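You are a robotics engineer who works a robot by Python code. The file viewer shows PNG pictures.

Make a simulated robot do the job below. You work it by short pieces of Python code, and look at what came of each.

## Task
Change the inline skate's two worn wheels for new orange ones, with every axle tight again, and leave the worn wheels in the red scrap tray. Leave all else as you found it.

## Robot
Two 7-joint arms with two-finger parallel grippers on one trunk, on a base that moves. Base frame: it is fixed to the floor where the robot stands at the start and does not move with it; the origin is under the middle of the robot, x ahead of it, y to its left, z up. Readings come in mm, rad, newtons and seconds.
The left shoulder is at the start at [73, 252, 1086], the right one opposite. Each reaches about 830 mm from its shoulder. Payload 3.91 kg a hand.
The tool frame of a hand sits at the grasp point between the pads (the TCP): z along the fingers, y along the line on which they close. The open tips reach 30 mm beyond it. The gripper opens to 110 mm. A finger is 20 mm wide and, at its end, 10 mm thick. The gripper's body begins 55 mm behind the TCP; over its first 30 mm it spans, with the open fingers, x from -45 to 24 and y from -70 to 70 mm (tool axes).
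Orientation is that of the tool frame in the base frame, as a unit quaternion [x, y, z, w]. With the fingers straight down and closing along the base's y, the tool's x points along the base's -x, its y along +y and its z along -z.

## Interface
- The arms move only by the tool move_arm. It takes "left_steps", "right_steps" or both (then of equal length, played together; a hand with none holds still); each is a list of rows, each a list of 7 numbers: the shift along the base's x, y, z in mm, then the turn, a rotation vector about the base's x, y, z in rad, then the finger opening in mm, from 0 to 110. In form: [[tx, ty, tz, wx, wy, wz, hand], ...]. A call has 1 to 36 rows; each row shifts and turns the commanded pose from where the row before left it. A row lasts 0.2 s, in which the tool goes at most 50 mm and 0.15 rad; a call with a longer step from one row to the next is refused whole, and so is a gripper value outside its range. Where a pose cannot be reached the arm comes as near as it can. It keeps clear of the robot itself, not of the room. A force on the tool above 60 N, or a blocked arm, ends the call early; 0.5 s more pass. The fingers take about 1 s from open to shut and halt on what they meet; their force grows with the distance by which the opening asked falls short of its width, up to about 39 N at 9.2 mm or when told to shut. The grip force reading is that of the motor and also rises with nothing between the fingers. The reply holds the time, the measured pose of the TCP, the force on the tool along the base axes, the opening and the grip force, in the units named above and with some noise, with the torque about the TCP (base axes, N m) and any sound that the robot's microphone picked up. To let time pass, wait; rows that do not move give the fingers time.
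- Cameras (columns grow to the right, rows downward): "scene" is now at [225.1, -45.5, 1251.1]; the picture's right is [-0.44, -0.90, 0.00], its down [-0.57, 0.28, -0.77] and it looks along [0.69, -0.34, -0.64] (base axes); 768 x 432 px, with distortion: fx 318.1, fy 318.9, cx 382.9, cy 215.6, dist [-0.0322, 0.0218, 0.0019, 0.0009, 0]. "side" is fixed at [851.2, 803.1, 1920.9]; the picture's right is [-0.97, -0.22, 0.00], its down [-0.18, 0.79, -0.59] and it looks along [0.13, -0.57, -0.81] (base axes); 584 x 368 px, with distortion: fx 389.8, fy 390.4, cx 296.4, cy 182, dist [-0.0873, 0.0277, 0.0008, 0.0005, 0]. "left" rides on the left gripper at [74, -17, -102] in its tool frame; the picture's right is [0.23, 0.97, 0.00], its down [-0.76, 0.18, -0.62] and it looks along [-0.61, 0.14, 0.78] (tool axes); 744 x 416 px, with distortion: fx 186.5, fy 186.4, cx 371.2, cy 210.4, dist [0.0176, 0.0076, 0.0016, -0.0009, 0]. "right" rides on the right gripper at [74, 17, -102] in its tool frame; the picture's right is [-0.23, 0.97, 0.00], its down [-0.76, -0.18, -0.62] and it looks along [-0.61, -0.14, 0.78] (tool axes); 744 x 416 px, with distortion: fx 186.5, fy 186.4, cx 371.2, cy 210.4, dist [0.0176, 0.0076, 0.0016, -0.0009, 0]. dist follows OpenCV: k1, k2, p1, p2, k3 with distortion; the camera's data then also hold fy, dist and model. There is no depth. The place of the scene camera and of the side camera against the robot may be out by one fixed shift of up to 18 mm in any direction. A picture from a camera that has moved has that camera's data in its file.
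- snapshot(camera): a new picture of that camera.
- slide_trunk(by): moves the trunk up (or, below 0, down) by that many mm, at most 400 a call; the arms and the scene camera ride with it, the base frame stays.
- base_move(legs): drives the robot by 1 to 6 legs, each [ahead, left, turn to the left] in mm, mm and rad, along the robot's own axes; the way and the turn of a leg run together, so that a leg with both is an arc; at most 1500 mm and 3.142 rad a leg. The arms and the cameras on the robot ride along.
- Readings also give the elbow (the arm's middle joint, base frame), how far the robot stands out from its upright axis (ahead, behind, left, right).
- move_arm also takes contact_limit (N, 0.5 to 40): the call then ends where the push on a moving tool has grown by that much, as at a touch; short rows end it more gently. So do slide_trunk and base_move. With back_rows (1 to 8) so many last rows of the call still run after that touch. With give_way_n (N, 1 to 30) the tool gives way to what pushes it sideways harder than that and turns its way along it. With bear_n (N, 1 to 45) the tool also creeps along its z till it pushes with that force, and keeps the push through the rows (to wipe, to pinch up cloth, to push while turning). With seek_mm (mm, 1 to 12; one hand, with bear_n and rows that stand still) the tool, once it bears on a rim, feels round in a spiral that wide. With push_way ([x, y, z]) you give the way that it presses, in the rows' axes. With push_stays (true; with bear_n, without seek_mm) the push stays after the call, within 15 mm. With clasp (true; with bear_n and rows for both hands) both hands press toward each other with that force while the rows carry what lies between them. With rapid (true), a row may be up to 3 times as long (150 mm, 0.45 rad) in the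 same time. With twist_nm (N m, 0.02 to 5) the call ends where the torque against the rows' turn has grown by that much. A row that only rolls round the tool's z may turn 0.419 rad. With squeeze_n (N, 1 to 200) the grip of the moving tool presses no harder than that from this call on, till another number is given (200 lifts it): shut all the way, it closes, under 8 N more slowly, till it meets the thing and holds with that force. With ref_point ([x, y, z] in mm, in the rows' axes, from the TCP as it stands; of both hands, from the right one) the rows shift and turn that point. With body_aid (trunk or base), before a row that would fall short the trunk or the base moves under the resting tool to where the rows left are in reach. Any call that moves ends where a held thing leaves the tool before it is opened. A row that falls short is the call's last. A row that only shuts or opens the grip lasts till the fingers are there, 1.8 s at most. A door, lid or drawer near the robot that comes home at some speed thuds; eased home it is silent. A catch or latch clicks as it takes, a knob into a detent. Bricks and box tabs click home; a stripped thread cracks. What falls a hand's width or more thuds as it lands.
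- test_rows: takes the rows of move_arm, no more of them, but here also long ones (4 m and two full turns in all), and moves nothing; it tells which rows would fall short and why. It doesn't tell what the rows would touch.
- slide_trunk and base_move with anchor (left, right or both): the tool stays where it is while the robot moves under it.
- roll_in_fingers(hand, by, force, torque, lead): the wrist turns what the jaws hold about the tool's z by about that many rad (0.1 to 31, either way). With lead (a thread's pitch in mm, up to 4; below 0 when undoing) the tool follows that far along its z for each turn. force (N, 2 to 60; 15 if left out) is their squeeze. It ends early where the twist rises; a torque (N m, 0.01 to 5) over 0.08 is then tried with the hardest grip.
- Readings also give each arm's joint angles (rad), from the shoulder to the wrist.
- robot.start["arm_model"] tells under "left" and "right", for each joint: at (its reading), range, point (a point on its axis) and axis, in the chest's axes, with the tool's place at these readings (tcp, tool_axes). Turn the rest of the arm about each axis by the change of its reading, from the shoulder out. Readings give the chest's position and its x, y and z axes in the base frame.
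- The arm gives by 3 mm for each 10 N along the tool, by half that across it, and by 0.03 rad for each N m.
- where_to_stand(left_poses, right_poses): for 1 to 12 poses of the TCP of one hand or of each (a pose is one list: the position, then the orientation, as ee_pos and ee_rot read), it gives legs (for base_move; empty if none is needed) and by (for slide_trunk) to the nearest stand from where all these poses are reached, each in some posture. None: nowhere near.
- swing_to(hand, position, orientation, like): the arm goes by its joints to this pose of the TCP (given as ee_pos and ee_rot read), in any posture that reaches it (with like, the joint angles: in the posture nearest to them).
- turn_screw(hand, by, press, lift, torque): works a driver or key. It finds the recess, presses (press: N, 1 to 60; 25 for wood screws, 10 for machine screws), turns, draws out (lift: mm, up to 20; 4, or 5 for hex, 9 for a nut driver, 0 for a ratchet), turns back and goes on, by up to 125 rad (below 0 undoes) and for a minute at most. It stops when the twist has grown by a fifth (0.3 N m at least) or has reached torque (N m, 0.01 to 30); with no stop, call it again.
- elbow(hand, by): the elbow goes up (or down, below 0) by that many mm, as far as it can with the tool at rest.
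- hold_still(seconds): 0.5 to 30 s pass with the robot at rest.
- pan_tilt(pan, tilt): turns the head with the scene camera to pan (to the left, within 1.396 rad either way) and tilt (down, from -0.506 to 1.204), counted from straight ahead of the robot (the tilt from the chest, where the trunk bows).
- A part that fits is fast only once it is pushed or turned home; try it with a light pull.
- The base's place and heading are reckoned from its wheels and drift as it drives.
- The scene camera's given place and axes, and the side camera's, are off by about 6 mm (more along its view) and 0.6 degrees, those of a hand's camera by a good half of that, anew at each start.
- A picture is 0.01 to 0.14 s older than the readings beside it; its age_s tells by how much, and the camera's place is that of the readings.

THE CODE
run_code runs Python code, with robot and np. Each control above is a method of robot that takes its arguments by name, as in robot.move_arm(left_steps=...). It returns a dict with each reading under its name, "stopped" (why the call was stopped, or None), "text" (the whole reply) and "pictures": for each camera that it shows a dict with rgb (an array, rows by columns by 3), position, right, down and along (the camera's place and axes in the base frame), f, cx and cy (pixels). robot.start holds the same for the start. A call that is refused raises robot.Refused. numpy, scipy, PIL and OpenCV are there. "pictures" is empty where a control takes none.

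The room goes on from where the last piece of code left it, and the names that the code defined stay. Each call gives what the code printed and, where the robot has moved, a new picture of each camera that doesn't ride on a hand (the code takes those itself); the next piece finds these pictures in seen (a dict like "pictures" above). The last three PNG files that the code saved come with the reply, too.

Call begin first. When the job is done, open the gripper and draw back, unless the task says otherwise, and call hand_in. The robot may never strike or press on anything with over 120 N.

Request:
begin()

```text
The code runs in /workdir/runs/start0.
t: 0.0
left_ee_pos: [430.2, 36.4, 1080.2]
left_ee_rot: [-0.001, 1.0, 0.0, 0.0]
left_force: [0.0, 0.5, 0.2]
left_moment: [0.0, 0.01, 0.01]
left_width: 109.8
left_finger_force: 0.1
left_joint angles: [2.269, 0.284, -1.19, 1.752, 1.815, -1.953, 1.546]
left_elbow: [396.6, 322.2, 1149.8]
right_ee_pos: [429.8, -386.3, 1088.9]
right_ee_rot: [0.0, 1.0, 0.0, 0.0]
right_force: [0.2, -0.7, -0.5]
right_moment: [0.0, -0.02, -0.01]
right_width: 109.6
right_finger_force: 0.1
right_joint angles: [0.25, 2.154, 0.52, 1.874, 2.152, -1.557, 0.536]
right_elbow: [154.0, -520.9, 1267.4]
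trunk travel left (down, up): [-350.0, 164.0]
robot x, y, heading: [-6.5, 1.0, 0.002]
stands out: [485.0, 306.0, 385.0, 602.0]
chest position: [56.4, -1.0, 1097.3]
chest axes: [[0.8595, 0.0, -0.5112], [0.0, 1.0, 0.0], [0.5112, 0.0, 0.8595]]
head pan, tilt: [-0.454, 0.689]
at 0 s; pictures: scene, side
```

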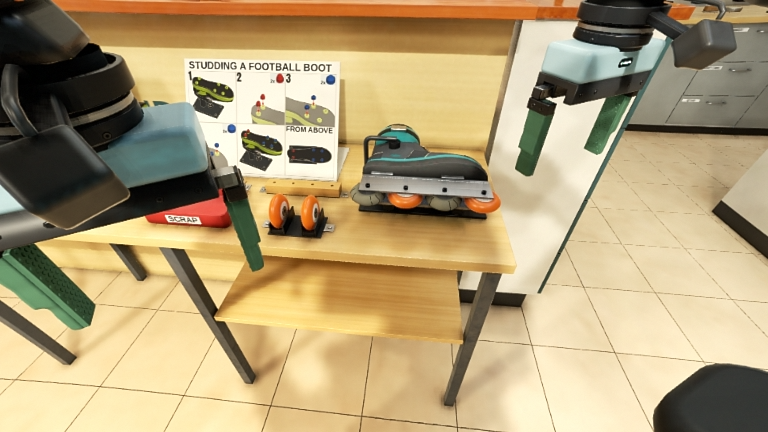

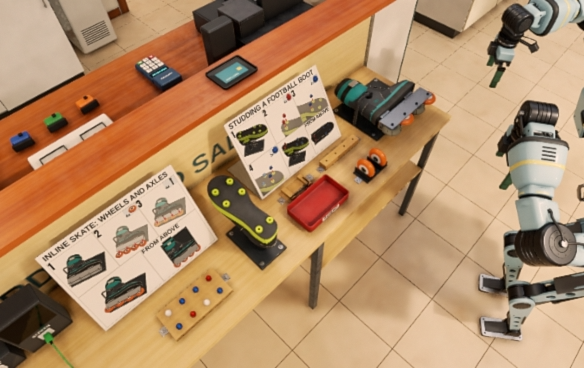

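```python
import numpy as np, cv2
from PIL import Image
print(robot.start.keys())
for k,v in robot.start['pictures'].items():
    print(k,{a:(b if a!='rgb' else b.shape) for a,b in v.items()})
def save(p,name,crop=None,s=2):
    im=p['rgb'] if isinstance(p,dict) else p
    if crop: im=im[crop[1]:crop[3],crop[0]:crop[2]]
    im=cv2.resize(im,None,fx=s,fy=s,interpolation=cv2.INTER_CUBIC)
    Image.fromarray(im).save(name)
P=robot.start['pictures']
save(P['scene'],'a.png',(130,40,530,280),4)
save(P['side'],'b.png',(20,50,460,350),3.5)
print(robot.start['arm_model'])
print([m for m in dir(robot) if not m.startswith('_')])
```

```text
dict_keys(['stopped', 'text', 't', 'left_ee_pos', 'left_ee_rot', 'left_force', 'left_moment', 'left_width', 'left_finger_force', 'left_joint angles', 'left_elbow', 'right_ee_pos', 'right_ee_rot', 'right_force', 'right_moment', 'right_width', 'right_finger_force', 'right_joint angles', 'right_elbow', 'trunk travel left (down, up)', 'robot x, y, heading', 'stands out', 'chest position', 'chest axes', 'head pan, tilt', 'pictures', 'arm_model'])
scene {'position': array([ 225.1,  -45.5, 1251.1]), 'right': array([-0.4386, -0.8987,  0.    ]), 'down': array([-0.5714,  0.2788, -0.7719]), 'along': array([ 0.6937, -0.3385, -0.6358]), 'f': 318.1, 'cx': 382.9, 'cy': 215.6, 'fy': 318.9, 'dist': array([-0.0322,  0.0218,  0.0019,  0.0009,  0.    ]), 'model': 'radial', 'age_s': 0.056, 'rgb': (432, 768, 3)}
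right {'position': array([ 356.7, -368.7, 1190.3]), 'right': array([2.277e-01, 9.738e-01, 8.000e-04]), 'down': array([ 0.7613, -0.1785,  0.6234]), 'along': array([ 0.6071, -0.1414, -0.7819]), 'f': 186.5, 'cx': 371.2, 'cy': 210.4, 'fy': 186.4, 'dist': array([ 0.0176,  0.0076,  0.0016, -0.0009,  0.    ]), 'model': 'radial', 'age_s': 0.026, 'rgb': (416, 744, 3)}
left {'position': array([ 356.7,   20.9, 1183.6]), 'right': array([-2.296e-01,  9.733e-01, -7.000e-04]), 'down': array([0.7614, 0.18  , 0.6227]), 'along': array([ 0.6063,  0.1424, -0.7825]), 'f': 186.5, 'cx': 371.2, 'cy': 210.4, 'fy': 186.4, 'dist': array([ 0.0176,  0.0076,  0.0016, -0.0009,  0.    ]), 'model': 'radial', 'age_s': 0.047, 'rgb': (416, 744, 3)}
side {'position': array([ 851.2,  803.1, 1920.9]), 'right': array([-0.9749, -0.2226,  0.    ]), 'down': array([-0.1803,  0.7896, -0.5865]), 'along': array([ 0.1306, -0.5718, -0.8099]), 'f': 389.8, 'cx': 296.4, 'cy': 182.0, 'fy': 390.4, 'dist': array([-0.0873,  0.0277,  0.0008,  0.0005,  0.    ]), 'model': 'radial', 'age_s': 0.046, 'rgb': (368, 584, 3)}
{'left': {'at': [2.26858, 0.28431, -1.19049, 1.75179, 1.81584, -1.95355, 1.54671], 'range': [[-1.15192, 2.96706], [-0.40143, 2.56563], [-2.56563, 2.56563], [0.03491, 2.51327], [-2.86234, 2.86234], [-2.00713, 2.00713], [-3.00197, 3.00197]], 'point': [[20.0, 182.0, 0.0], [20.0, 252.0, 0.0], [93.4, 280.0, 61.6], [263.6, 318.6, 218.8], [268.3, 230.9, 272.2], [232.7, 37.2, 341.9], [260.8, 37.2, 294.6]], 'axis': [[0.0, -1.0, 0.0], [-0.6426, 0.0, 0.7662], [-0.7355, -0.2805, -0.6168], [0.6764, -0.3563, -0.6446], [0.1707, 0.9272, -0.3334], [-0.8592, -0.0256, -0.511], [-0.5112, 0.0003, 0.8594]], 'slides': [False, False, False, False, False, False, False], 'tcp': [329.8, 37.2, 178.6], 'tool_axes': [[-0.8594, -0.0015, -0.5112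], [-0.0011, 1.0, -0.0011], [0.5112, -0.0003, -0.8594]]}, 'right': {'at': [0.24923, 2.15461, 0.51993, 1.87448, 2.15251, -1.55683, 0.53599], 'range': [[-1.15192, 2.96706], [-0.40143, 2.56563], [-2.56563, 2.56563], [0.03491, 2.51327], [-2.86234, 2.86234], [-2.00713, 2.00713], [-3.00197, 3.00197]], 'point': [[20.0, -182.0, 0.0], [20.0, -252.0, 0.0], [6.4, -335.3, 53.3], [-3.1, -521.5, 196.2], [73.0, -492.7, 259.1], [228.7, -386.0, 348.5], [256.9, -386.0, 301.3]], 'axis': [[0.0, -1.0, 0.0], [-0.9691, 0.0, -0.2466], [-0.1359, -0.8344, 0.5342], [-0.6601, 0.4783, 0.5792], [0.7456, 0.5108, 0.4279], [0.4389, -0.8597, 0.2614], [0.5118, 0.0, -0.8591]], 'slides': [False, False, False, False, False, False, False], 'tcp': [326.0, -386.0, 185.3], 'tool_axes': [[-0.8591, -0.0001, -0.5118], [-0.0001, 1.0, 0.0], [0.5118, 0.0, -0.8591]]}}
['Refused', 'start']
at 0 s; pictures: a.png, b.png
```

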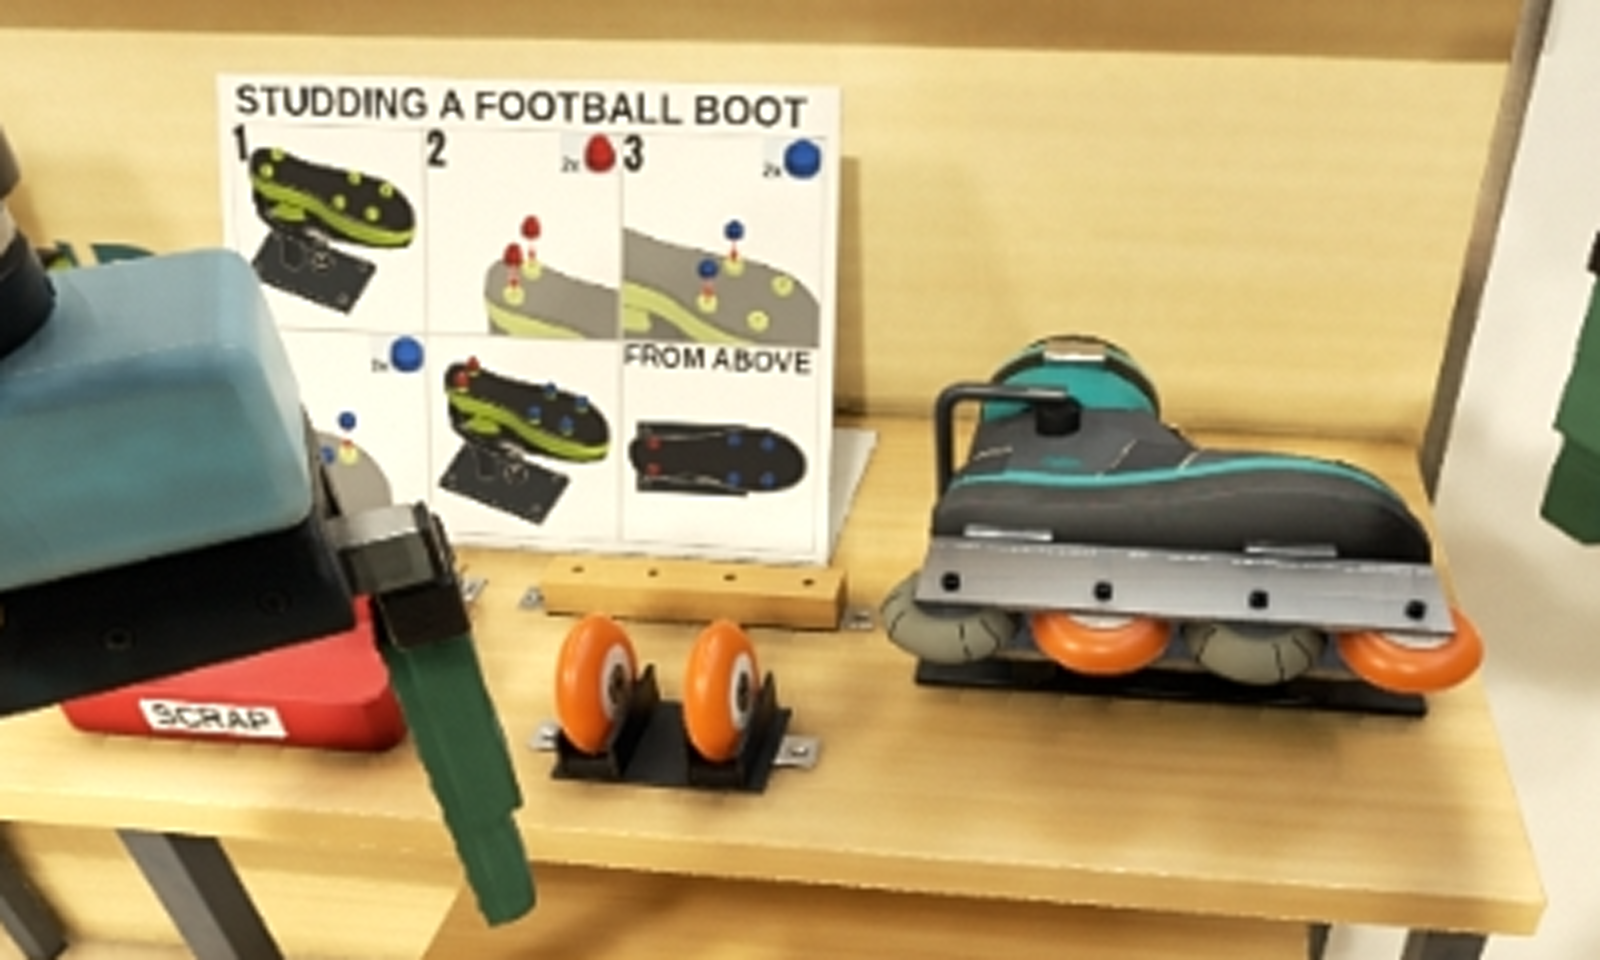

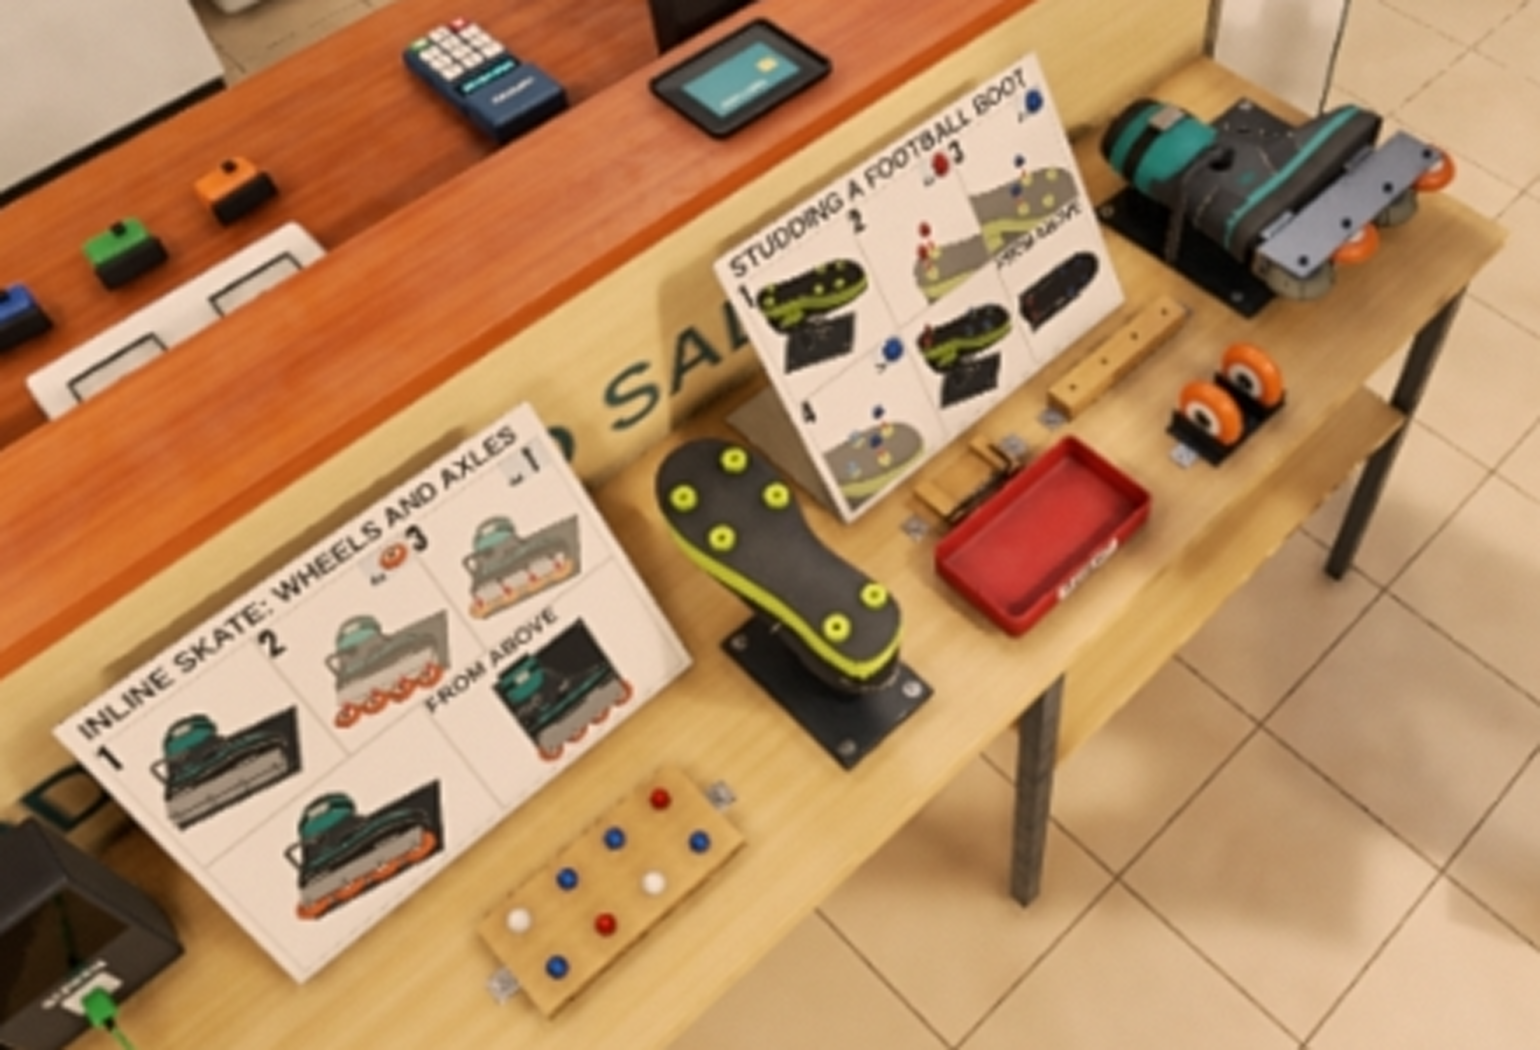

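```python
from scipy.spatial.transform import Rotation as Rot
def Kd(p):
    return np.array([[p['f'],0,p['cx']],[0,p.get('fy',p['f']),p['cy']],[0,0,1.]]), np.array(p.get('dist',np.zeros(5)),float)
def Rc(p): return np.array([p['right'],p['down'],p['along']],float).T
def ray(p,u,v):
    K,d=Kd(p)
    x=cv2.undistortPointsIter(np.array([[[u,v]]],float),K,d,None,None,(cv2.TERM_CRITERIA_COUNT|cv2.TERM_CRITERIA_EPS,50,1e-9))[0,0]
    r=Rc(p)@np.array([x[0],x[1],1.]); return np.array(p['position'],float), r/np.linalg.norm(r)
def onz(p,u,v,z):
    o,r=ray(p,u,v); return o+r*(z-o[2])/r[2]
def proj(p,X):
    K,d=Kd(p); X=np.atleast_2d(np.array(X,float))
    c=(X-np.array(p['position']))@Rc(p)
    return cv2.projectPoints(c,np.zeros(3),np.zeros(3),K,d)[0][:,0,:]
def tri(obs):
    A=np.zeros((3,3));b=np.zeros(3);rs=[]
    for p,u,v in obs:
        o,r=ray(p,u,v);M=np.eye(3)-np.outer(r,r);A+=M;b+=M@o;rs.append((o,r))
    X=np.linalg.solve(A,b)
    return X,[round(float(np.linalg.norm(np.cross(X-o,r))),1) for o,r in rs]
np.set_printoptions(precision=1,suppress=True,linewidth=150)
sc=P['scene'];sd=P['side']
def a(u,v): return (sc,130+u/4-0.375,40+v/4-0.375)
def b(u,v): return (sd,20+u/3.5-0.36,50+v/3.5-0.36)
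for n,pa,pb in [('ax1',(950,582),(1303,261)),('ax2',(1103,592),(1346,223)),('ax3',(1259,600),(1389,187)),('ax4',(1415,609),(1427,155)),
 ('rack1',(577,570),(1073,387)),('rack4',(808,582),(1166,311)),('tablecorner',(1545,895),(1506,232)),('bracket',(545,740),(1185,455))]:
    print(n,tri([a(*pa),b(*pb)]))
save(P['left'],'a.png',None,2);save(P['right'],'b.png',None,2)
```

```text
ax1 (array([ 731.5, -258.7,  885. ]), [4.1, 4.1])
ax2 (array([ 690.2, -326.5,  884.6]), [4.8, 4.8])
ax3 (array([ 647. , -392.8,  886.7]), [5.0, 5.0])
ax4 (array([ 606.4, -458.9,  885.9]), [4.4, 4.4])
rack1 (array([944. , -94.3, 813.9]), [3.5, 3.5])
rack4 (array([ 864. , -219.5,  816.1]), [3.8, 3.8])
tablecorner (array([ 487.2, -463.3,  789.7]), [3.2, 3.2])
bracket (array([816.7, -48. , 792.2]), [4.9, 4.9])
at 0 s; pictures: a.png, b.png
```

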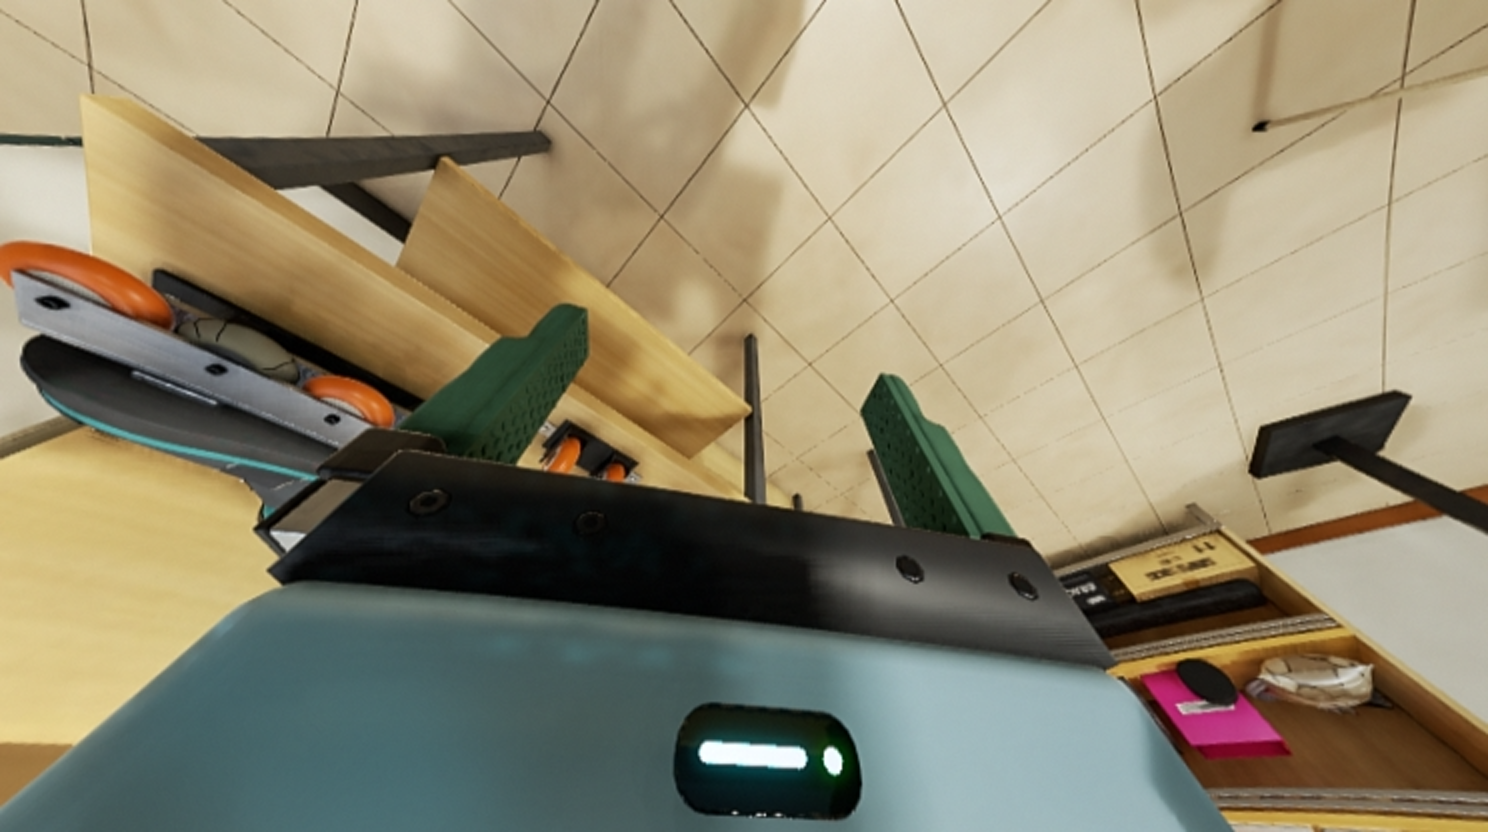

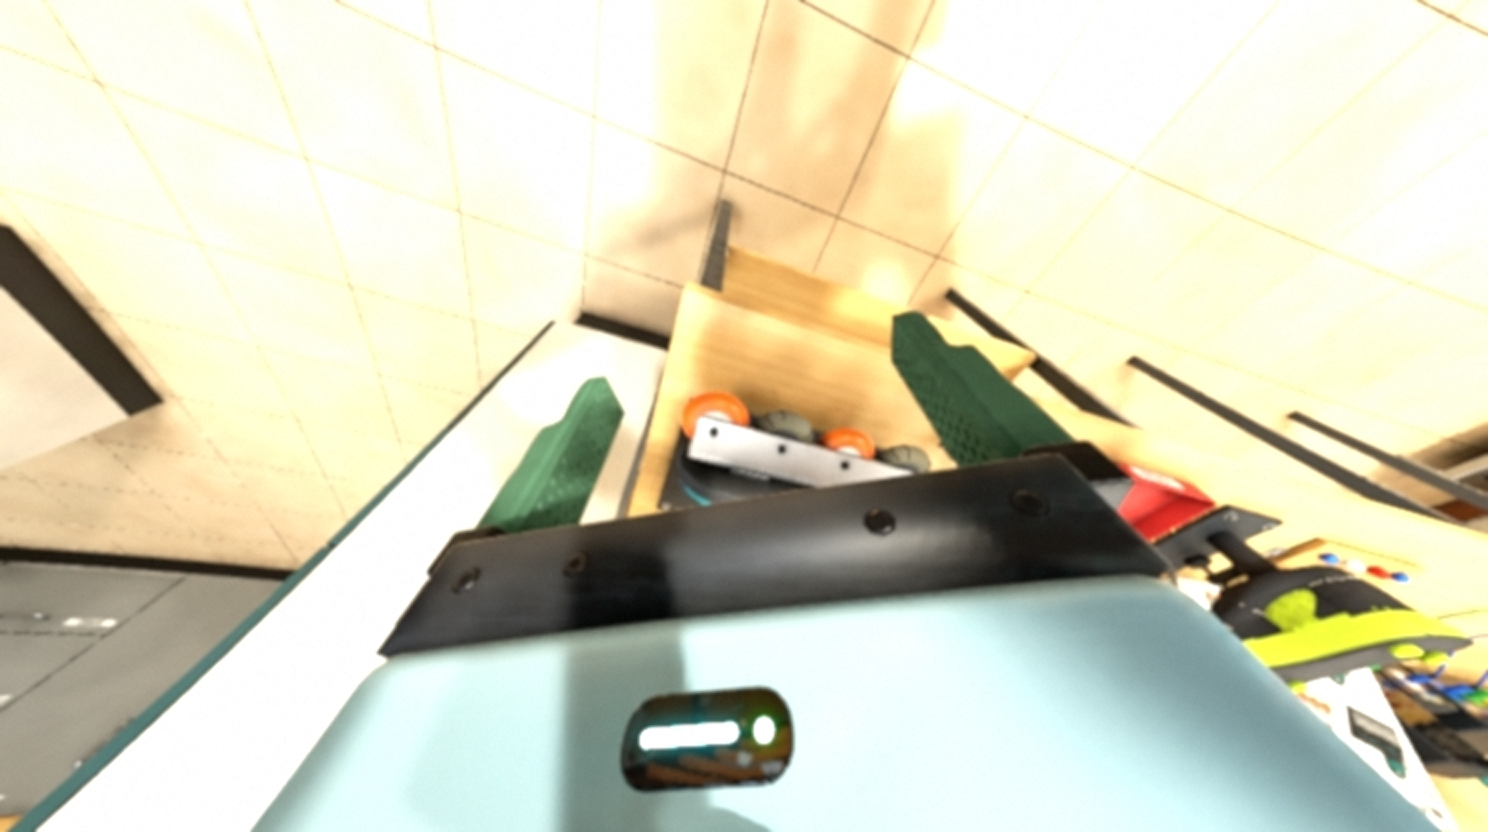

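```python
th=np.arctan2(-125.1,200.2)
N=np.array([np.cos(th),np.sin(th),0]);U=np.array([-np.sin(th),np.cos(th),0]);Z=np.array([0,0,1.])
print(th)
def T(X): X=np.array(X,float);return np.array([X@N,X@U,X[2]])
for n,uv,z in [('panel bottom',(524,306),0),('teal bottom',(539,292),0),('leg',(450,404),0),('leg2',(250,381),0),('stool',(700,375),450),('stool',(660,420),450),('stool',(700,375),650),
  ('table back corner',(485,150),790),('table edge',(514,264),790),('table edge2',(100,240),790),('poster base',(335,181),790),('tray',(228,226),790),('tray2',(148,222),790),('wheel',(279,212),830),('wheel',(311,212),830)]:
    print(n,T(onz(sc,*uv,z)))
for n,pa,pb in [('poster top R',(840,88),(1031,55)),('poster top L',(219,73),(714,263)),('clamp',(1055,410),(1218,160))]:
    X,e=tri([a(*pa),b(*pb)]);print(n,T(X),e)
for n,uv,z in [('keyholder',(965,475),815),('tray c',(1040,535),800),('skate poster',(300,980),790),('skate poster',(690,662),790),('boot',(780,550),950)]:
    print(n,T(onz(*b(*uv),z)))
r=robot.pan_tilt(pan=-1.2,tilt=0.6)
print(r['text'])
s=robot.snapshot(camera='scene');save(s['pictures']['scene'],'a.png',None,1.5)
r=robot.pan_tilt(pan=0.6,tilt=0.4)
s=robot.snapshot(camera='scene');save(s['pictures']['scene'],'b.png',None,1.5)
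print(s['text'])
```

```text
-0.5585095124611313
panel bottom [1142.7 -477.5    0. ]
teal bottom [1231.1 -568.3    0. ]
leg [ 688.5 -113.3    0. ]
leg2 [688.6 641.2   0. ]
stool [ 651.7 -661.3  450. ]
stool [ 536.2 -507.8  450. ]
stool [ 542.6 -476.   650. ]
table back corner [1117.8 -138.4  790. ]
table edge [ 652.6 -128.   790. ]
table edge2 [630.4 726.4 790. ]
poster base [900.7 279.4 790. ]
tray [700.7 476.  790. ]
tray2 [695.1 664.3 790. ]
wheel [712.6 354.4 830. ]
wheel [719.6 286.6 830. ]
poster top R [1057.8  277.6 1047.1] [2.1, 2.1]
poster top L [1053.6  691.  1049.6] [2.3, 2.3]
clamp [908.9 127.5 906.8] [1.8, 1.8]
keyholder [853.7 577.3 815. ]
tray c [758.5 568.9 800. ]
skate poster [ 894.8 1311.8  790. ]
skate poster [897.1 896.1 790. ]
boot [841.4 809.6 950. ]
t: 1.5
left_ee_pos: [430.2, 36.4, 1080.2]
left_ee_rot: [-0.001, 1.0, 0.0, 0.0]
left_force: [0.1, 0.4, -0.4]
left_moment: [0.0, 0.0, -0.02]
left_width: 109.8
left_finger_force: 0.0
left_joint angles: [2.269, 0.284, -1.19, 1.752, 1.815, -1.953, 1.546]
left_elbow: [396.6, 322.2, 1149.8]
right_ee_pos: [429.8, -386.3, 1088.9]
right_ee_rot: [0.0, 1.0, 0.0, 0.0]
right_force: [-0.2, 0.3, 0.1]
right_moment: [-0.01, -0.01, -0.01]
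right_width: 109.6
right_finger_force: 0.0
right_joint angles: [0.25, 2.154, 0.52, 1.874, 2.152, -1.557, 0.536]
right_elbow: [154.0, -520.9, 1267.4]
trunk travel left (down, up): [-350.0, 164.0]
robot x, y, heading: [-6.5, 1.0, 0.002]
stands out: [485.0, 306.0, 385.0, 602.0]
chest position: [56.4, -1.0, 1097.3]
chest axes: [[0.8595, 0.0, -0.5112], [0.0, 1.0, 0.0], [0.5112, 0.0, 0.8595]]
head pan, tilt: [-1.201, 0.6]
taken
at 4 s; pictures: scene, side, a.png, b.png
```

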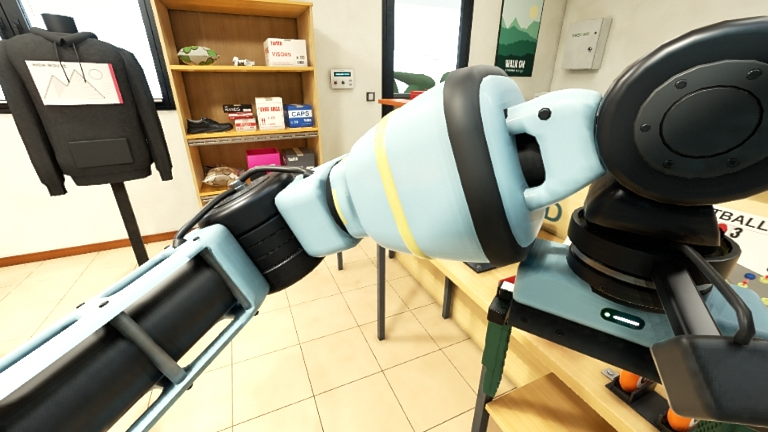

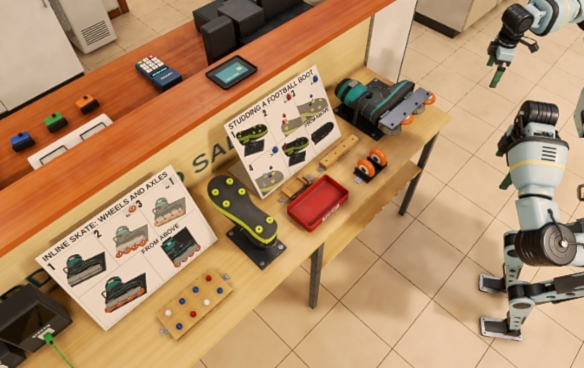

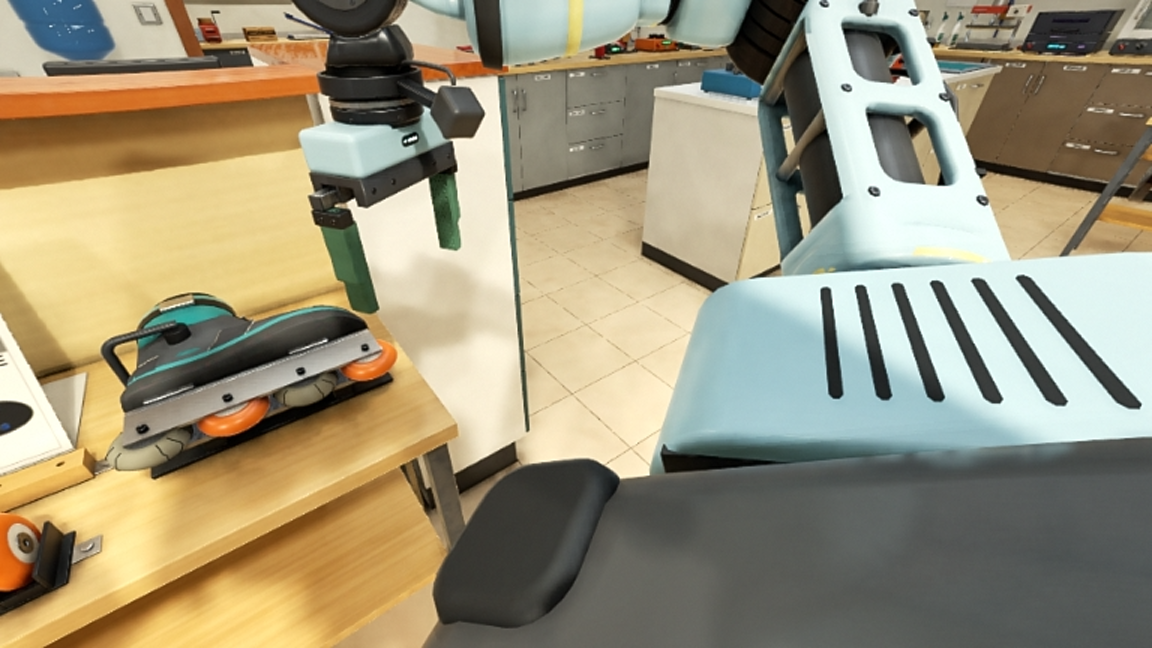

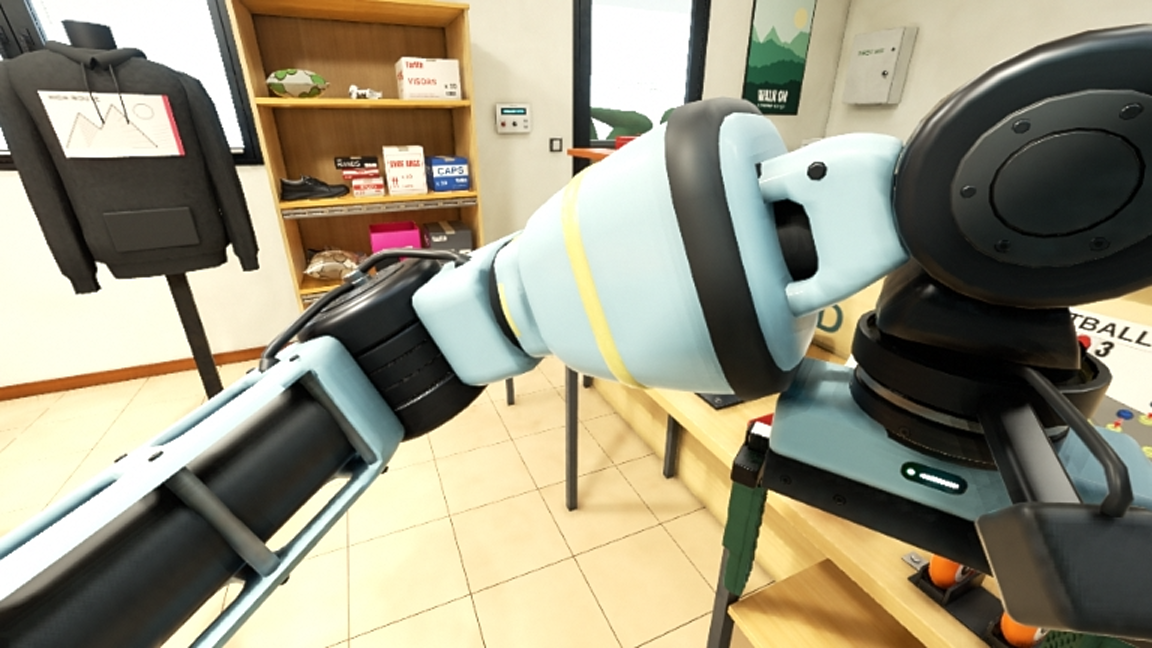

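```python
for uv in [(628,215),(705,197),(628,238),(630,63)]: print(T(onz(P['left'],*uv,0)))
S={}
def upd(r):
    for k,v in r.items():
        if k not in('pictures','text','stopped'): S[k]=v
    return r
def brief(r,h=None):
    out=['t=%s'%r.get('t'),'stopped=%s'%r.get('stopped')]
    for hh in ([h] if h else ['left','right']):
        if hh+'_ee_pos' in r:
            out.append('%s pos %s rot %s F %s M %s w %s ff %s'%(hh,r[hh+'_ee_pos'],r[hh+'_ee_rot'],r[hh+'_force'],r[hh+'_moment'],r[hh+'_width'],r[hh+'_finger_force']))
    known=('t:','left_','right_','trunk travel','robot x','stands out','chest ','head pan')
    out+= [l for l in r['text'].split('\n') if not l.startswith(known)]
    print(' | '.join(out))
upd(robot.start)
r=upd(robot.move_arm(left_steps=[[-2,35,0,0,0,0,110]]*9));brief(r)
r=upd(robot.pan_tilt(pan=0,tilt=0.4))
r=upd(robot.base_move(legs=[[0,0,th-0.002],[200,0,0]]));print(r['text'])
```

```text
[-449.2 2322.3    0. ]
[-795.3 2428.7    0. ]
[-415.6 2653.1    0. ]
[-554.7 1102.6    0. ]
t=6.1 | stopped=None | left pos [413.1, 351.3, 1079.6] rot [-0.001, 1.0, -0.001, 0.0] F [-0.3, 0.4, -0.5] M [0.04, 0.01, 0.02] w 109.8 ff 0.1 | right pos [429.8, -386.7, 1088.5] rot [0.0, 1.0, 0.0, 0.0] F [0.3, -0.8, -0.3] M [-0.02, 0.0, 0.02] w 109.6 ff 0.1 | left joints allow a turn about the tool's z of: [3.84, -2.094]
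t: 11.0
left_ee_pos: [708.2, -32.0, 1078.4]
left_ee_rot: [0.279, 0.96, -0.001, 0.0]
left_force: [0.3, 0.1, 0.0]
left_moment: [0.0, -0.01, 0.0]
left_width: 109.8
left_finger_force: 0.0
left_joint angles: [2.452, 1.196, -1.407, 1.997, 1.908, -1.953, 0.88]
left_elbow: [644.1, 244.8, 1143.3]
right_ee_pos: [325.6, -664.4, 1089.1]
right_ee_rot: [0.28, 0.96, 0.0, 0.0]
right_force: [0.8, -0.9, -0.1]
right_moment: [0.0, -0.01, -0.03]
right_width: 109.6
right_finger_force: 0.0
right_joint angles: [0.241, 2.154, 0.517, 1.88, 2.149, -1.548, 0.538]
right_elbow: [17.8, -630.6, 1270.5]
trunk travel left (down, up): [-354.0, 161.0]
robot x, y, heading: [168.1, -107.7, -0.566]
stands out: [482.0, 305.0, 621.0, 602.0]
chest position: [216.9, -136.1, 1099.4]
chest axes: [[0.7264, -0.463, -0.508], [0.5375, 0.8433, 0.0], [0.4284, -0.273, 0.8614]]
head pan, tilt: [-0.002, 0.401]
at 11 s; pictures: scene, side
```

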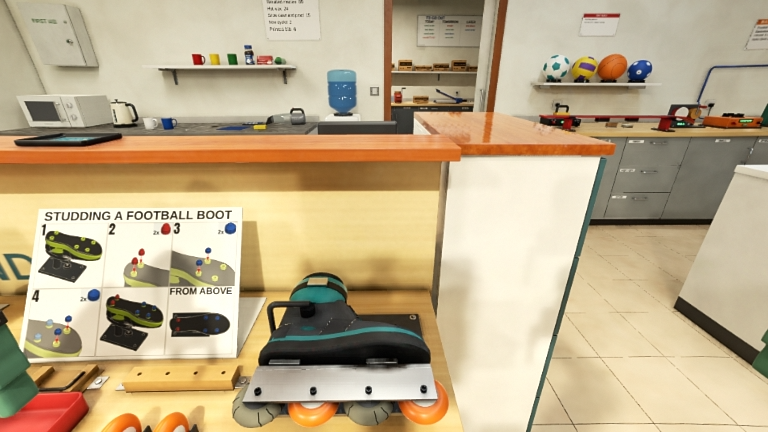

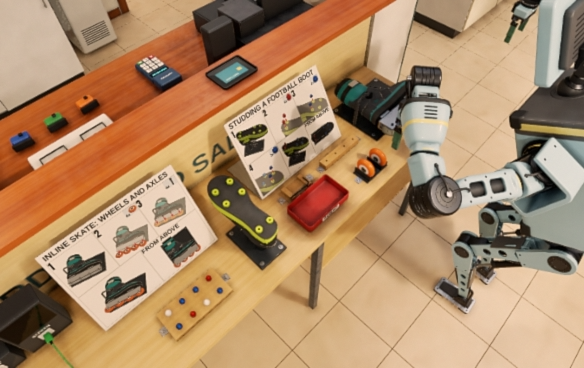

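```python
def snap(c): return robot.snapshot(camera=c)['pictures'][c]
r=upd(robot.base_move(legs=[[0,560,0]]));brief(r);print(r['robot x, y, heading'])
r=upd(robot.pan_tilt(pan=0,tilt=0.65))
k1=snap('scene');save(k1,'a.png',(190,90,580,330),4)
r=upd(robot.base_move(legs=[[0,500,0]]));brief(r);print(r['robot x, y, heading'])
r=upd(robot.pan_tilt(pan=0,tilt=0.45))
k2=snap('scene');save(k2,'b.png',(220,130,550,350),4.5)
```

```text
t=16.3 | stopped=None | left pos [1004.8, 448.1, 1078.8] rot [0.277, 0.961, 0.0, 0.0] F [-0.2, -0.2, 0.4] M [-0.02, 0.03, 0.03] w 109.8 ff 0.1 | right pos [624.5, -185.5, 1088.1] rot [0.277, 0.961, 0.0, 0.0] F [1.0, 0.4, -0.9] M [0.02, 0.01, -0.01] w 109.6 ff 0.1
[465.9, 370.1, -0.561]
t=22.2 | stopped=None | left pos [1266.9, 868.0, 1078.7] rot [0.277, 0.961, 0.0, 0.0] F [0.0, 0.1, 0.2] M [0.01, 0.0, 0.01] w 109.8 ff 0.1 | right pos [888.4, 233.0, 1089.5] rot [0.278, 0.961, 0.0, 0.0] F [0.0, -0.3, 0.2] M [-0.02, 0.02, -0.02] w 109.6 ff 0.1
[729.5, 791.6, -0.568]
at 23 s; pictures: scene, side, a.png, b.png
```

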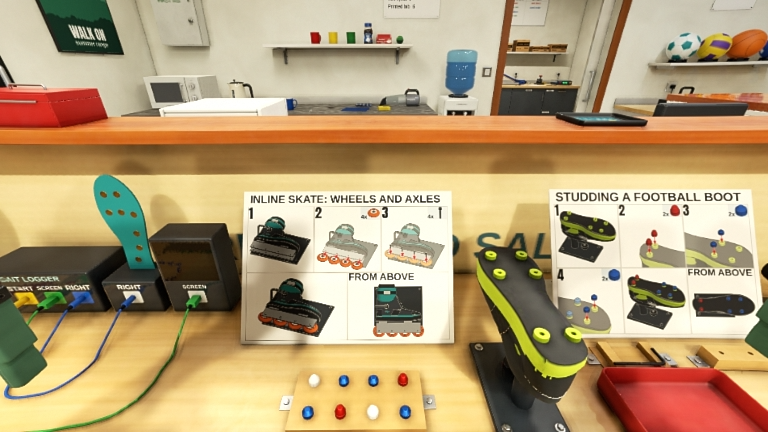

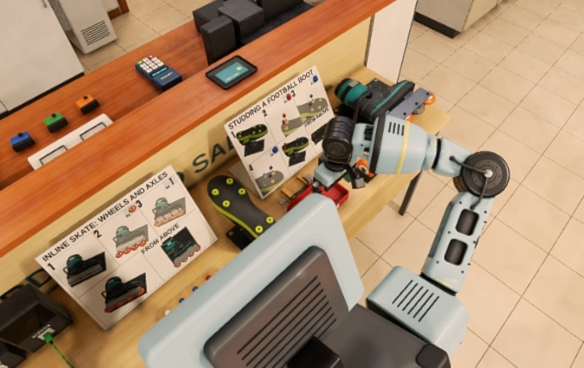

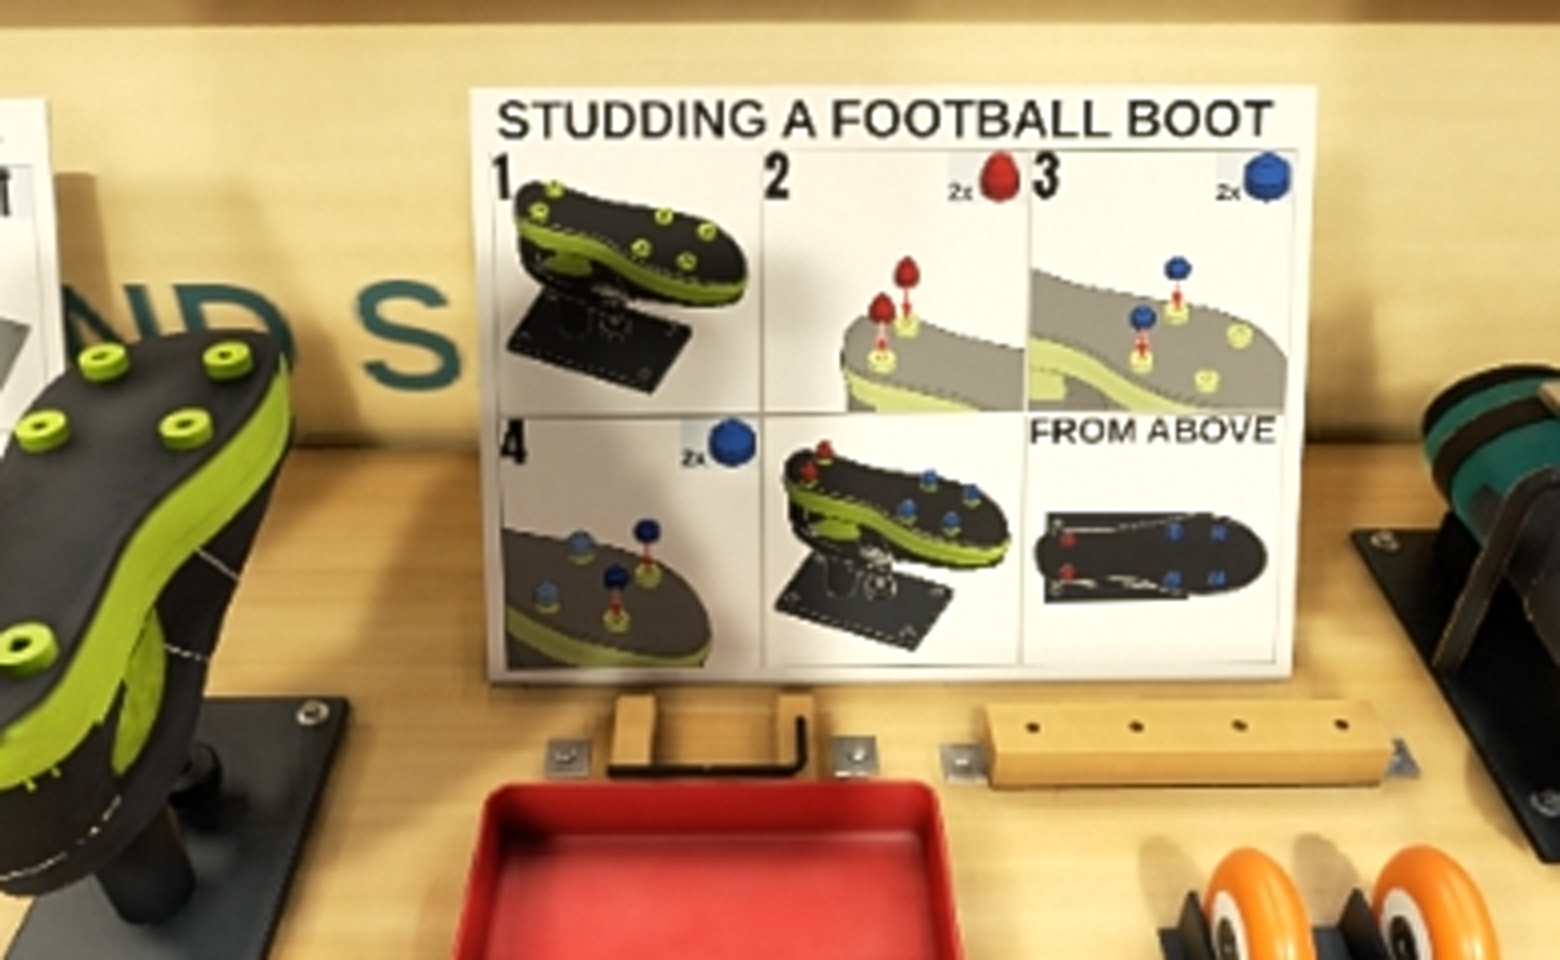

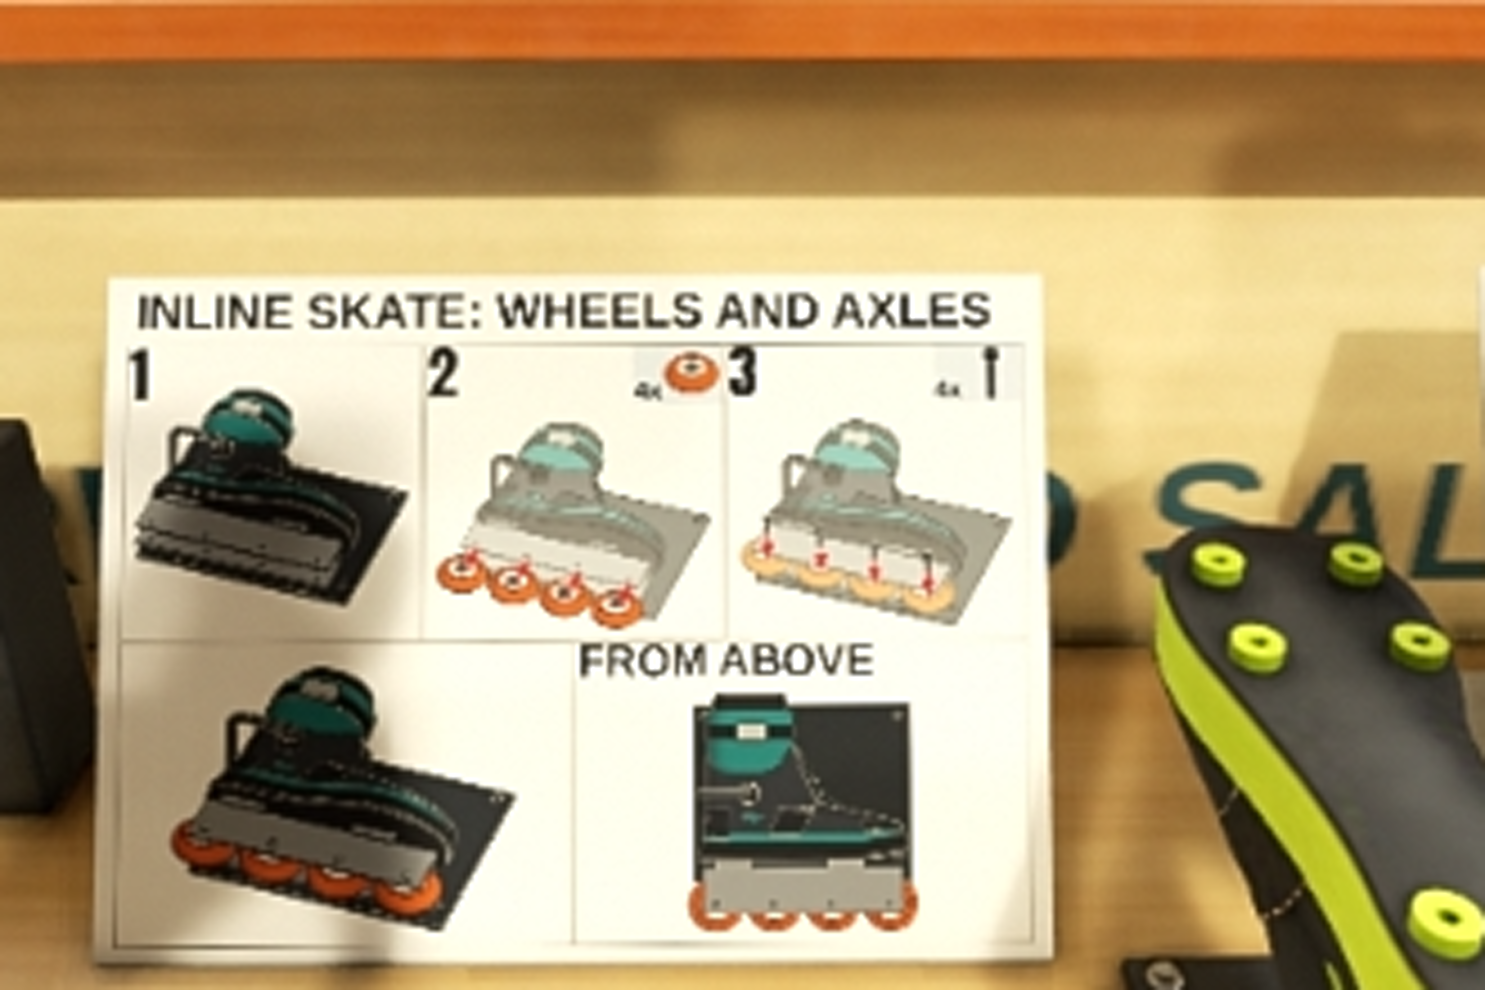

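```python
r=upd(robot.base_move(legs=[[0,-760,0],[50,0,0.006]]));brief(r);print(r['robot x, y, heading'],T([*r['robot x, y, heading'][:2],0]))
r=upd(robot.pan_tilt(pan=0,tilt=0.75))
k3=snap('scene');save(k3,'a.png',(130,80,660,330),3)
print(r['text'])
```

```text
t=31.3 | stopped=None | left pos [900.5, 187.0, 1078.1] rot [0.275, 0.961, 0.0, 0.0] F [1.2, -0.1, -0.2] M [0.0, 0.02, 0.01] w 109.8 ff 0.1 | right pos [526.5, -449.3, 1088.8] rot [0.276, 0.961, 0.0, 0.0] F [0.2, 0.3, -0.4] M [0.05, 0.0, -0.01] w 109.6 ff 0.1
[361.8, 108.0, -0.554] [249.6 283.3   0. ]
t: 32.5
left_ee_pos: [898.9, 188.6, 1079.1]
left_ee_rot: [0.275, 0.961, 0.0, 0.0]
left_force: [0.4, -0.3, 0.8]
left_moment: [-0.01, -0.01, 0.01]
left_width: 109.8
left_finger_force: 0.0
left_joint angles: [2.452, 1.196, -1.407, 1.997, 1.908, -1.953, 0.88]
left_elbow: [832.1, 466.5, 1148.0]
right_ee_pos: [522.8, -447.8, 1089.4]
right_ee_rot: [0.276, 0.961, 0.0, 0.0]
right_force: [0.5, 0.2, -0.1]
right_moment: [-0.02, 0.0, 0.01]
right_width: 109.6
right_finger_force: 0.1
right_joint angles: [0.241, 2.152, 0.517, 1.88, 2.149, -1.548, 0.538]
right_elbow: [218.4, -419.6, 1270.2]
trunk travel left (down, up): [-354.0, 161.0]
robot x, y, heading: [362.0, 107.9, -0.554]
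stands out: [481.0, 305.0, 621.0, 602.0]
chest position: [410.5, 78.2, 1098.9]
chest axes: [[0.731, -0.4561, -0.5076], [0.5293, 0.8484, 0.0], [0.4306, -0.2687, 0.8616]]
head pan, tilt: [-0.002, 0.749]
at 33 s; pictures: scene, side, a.png
```

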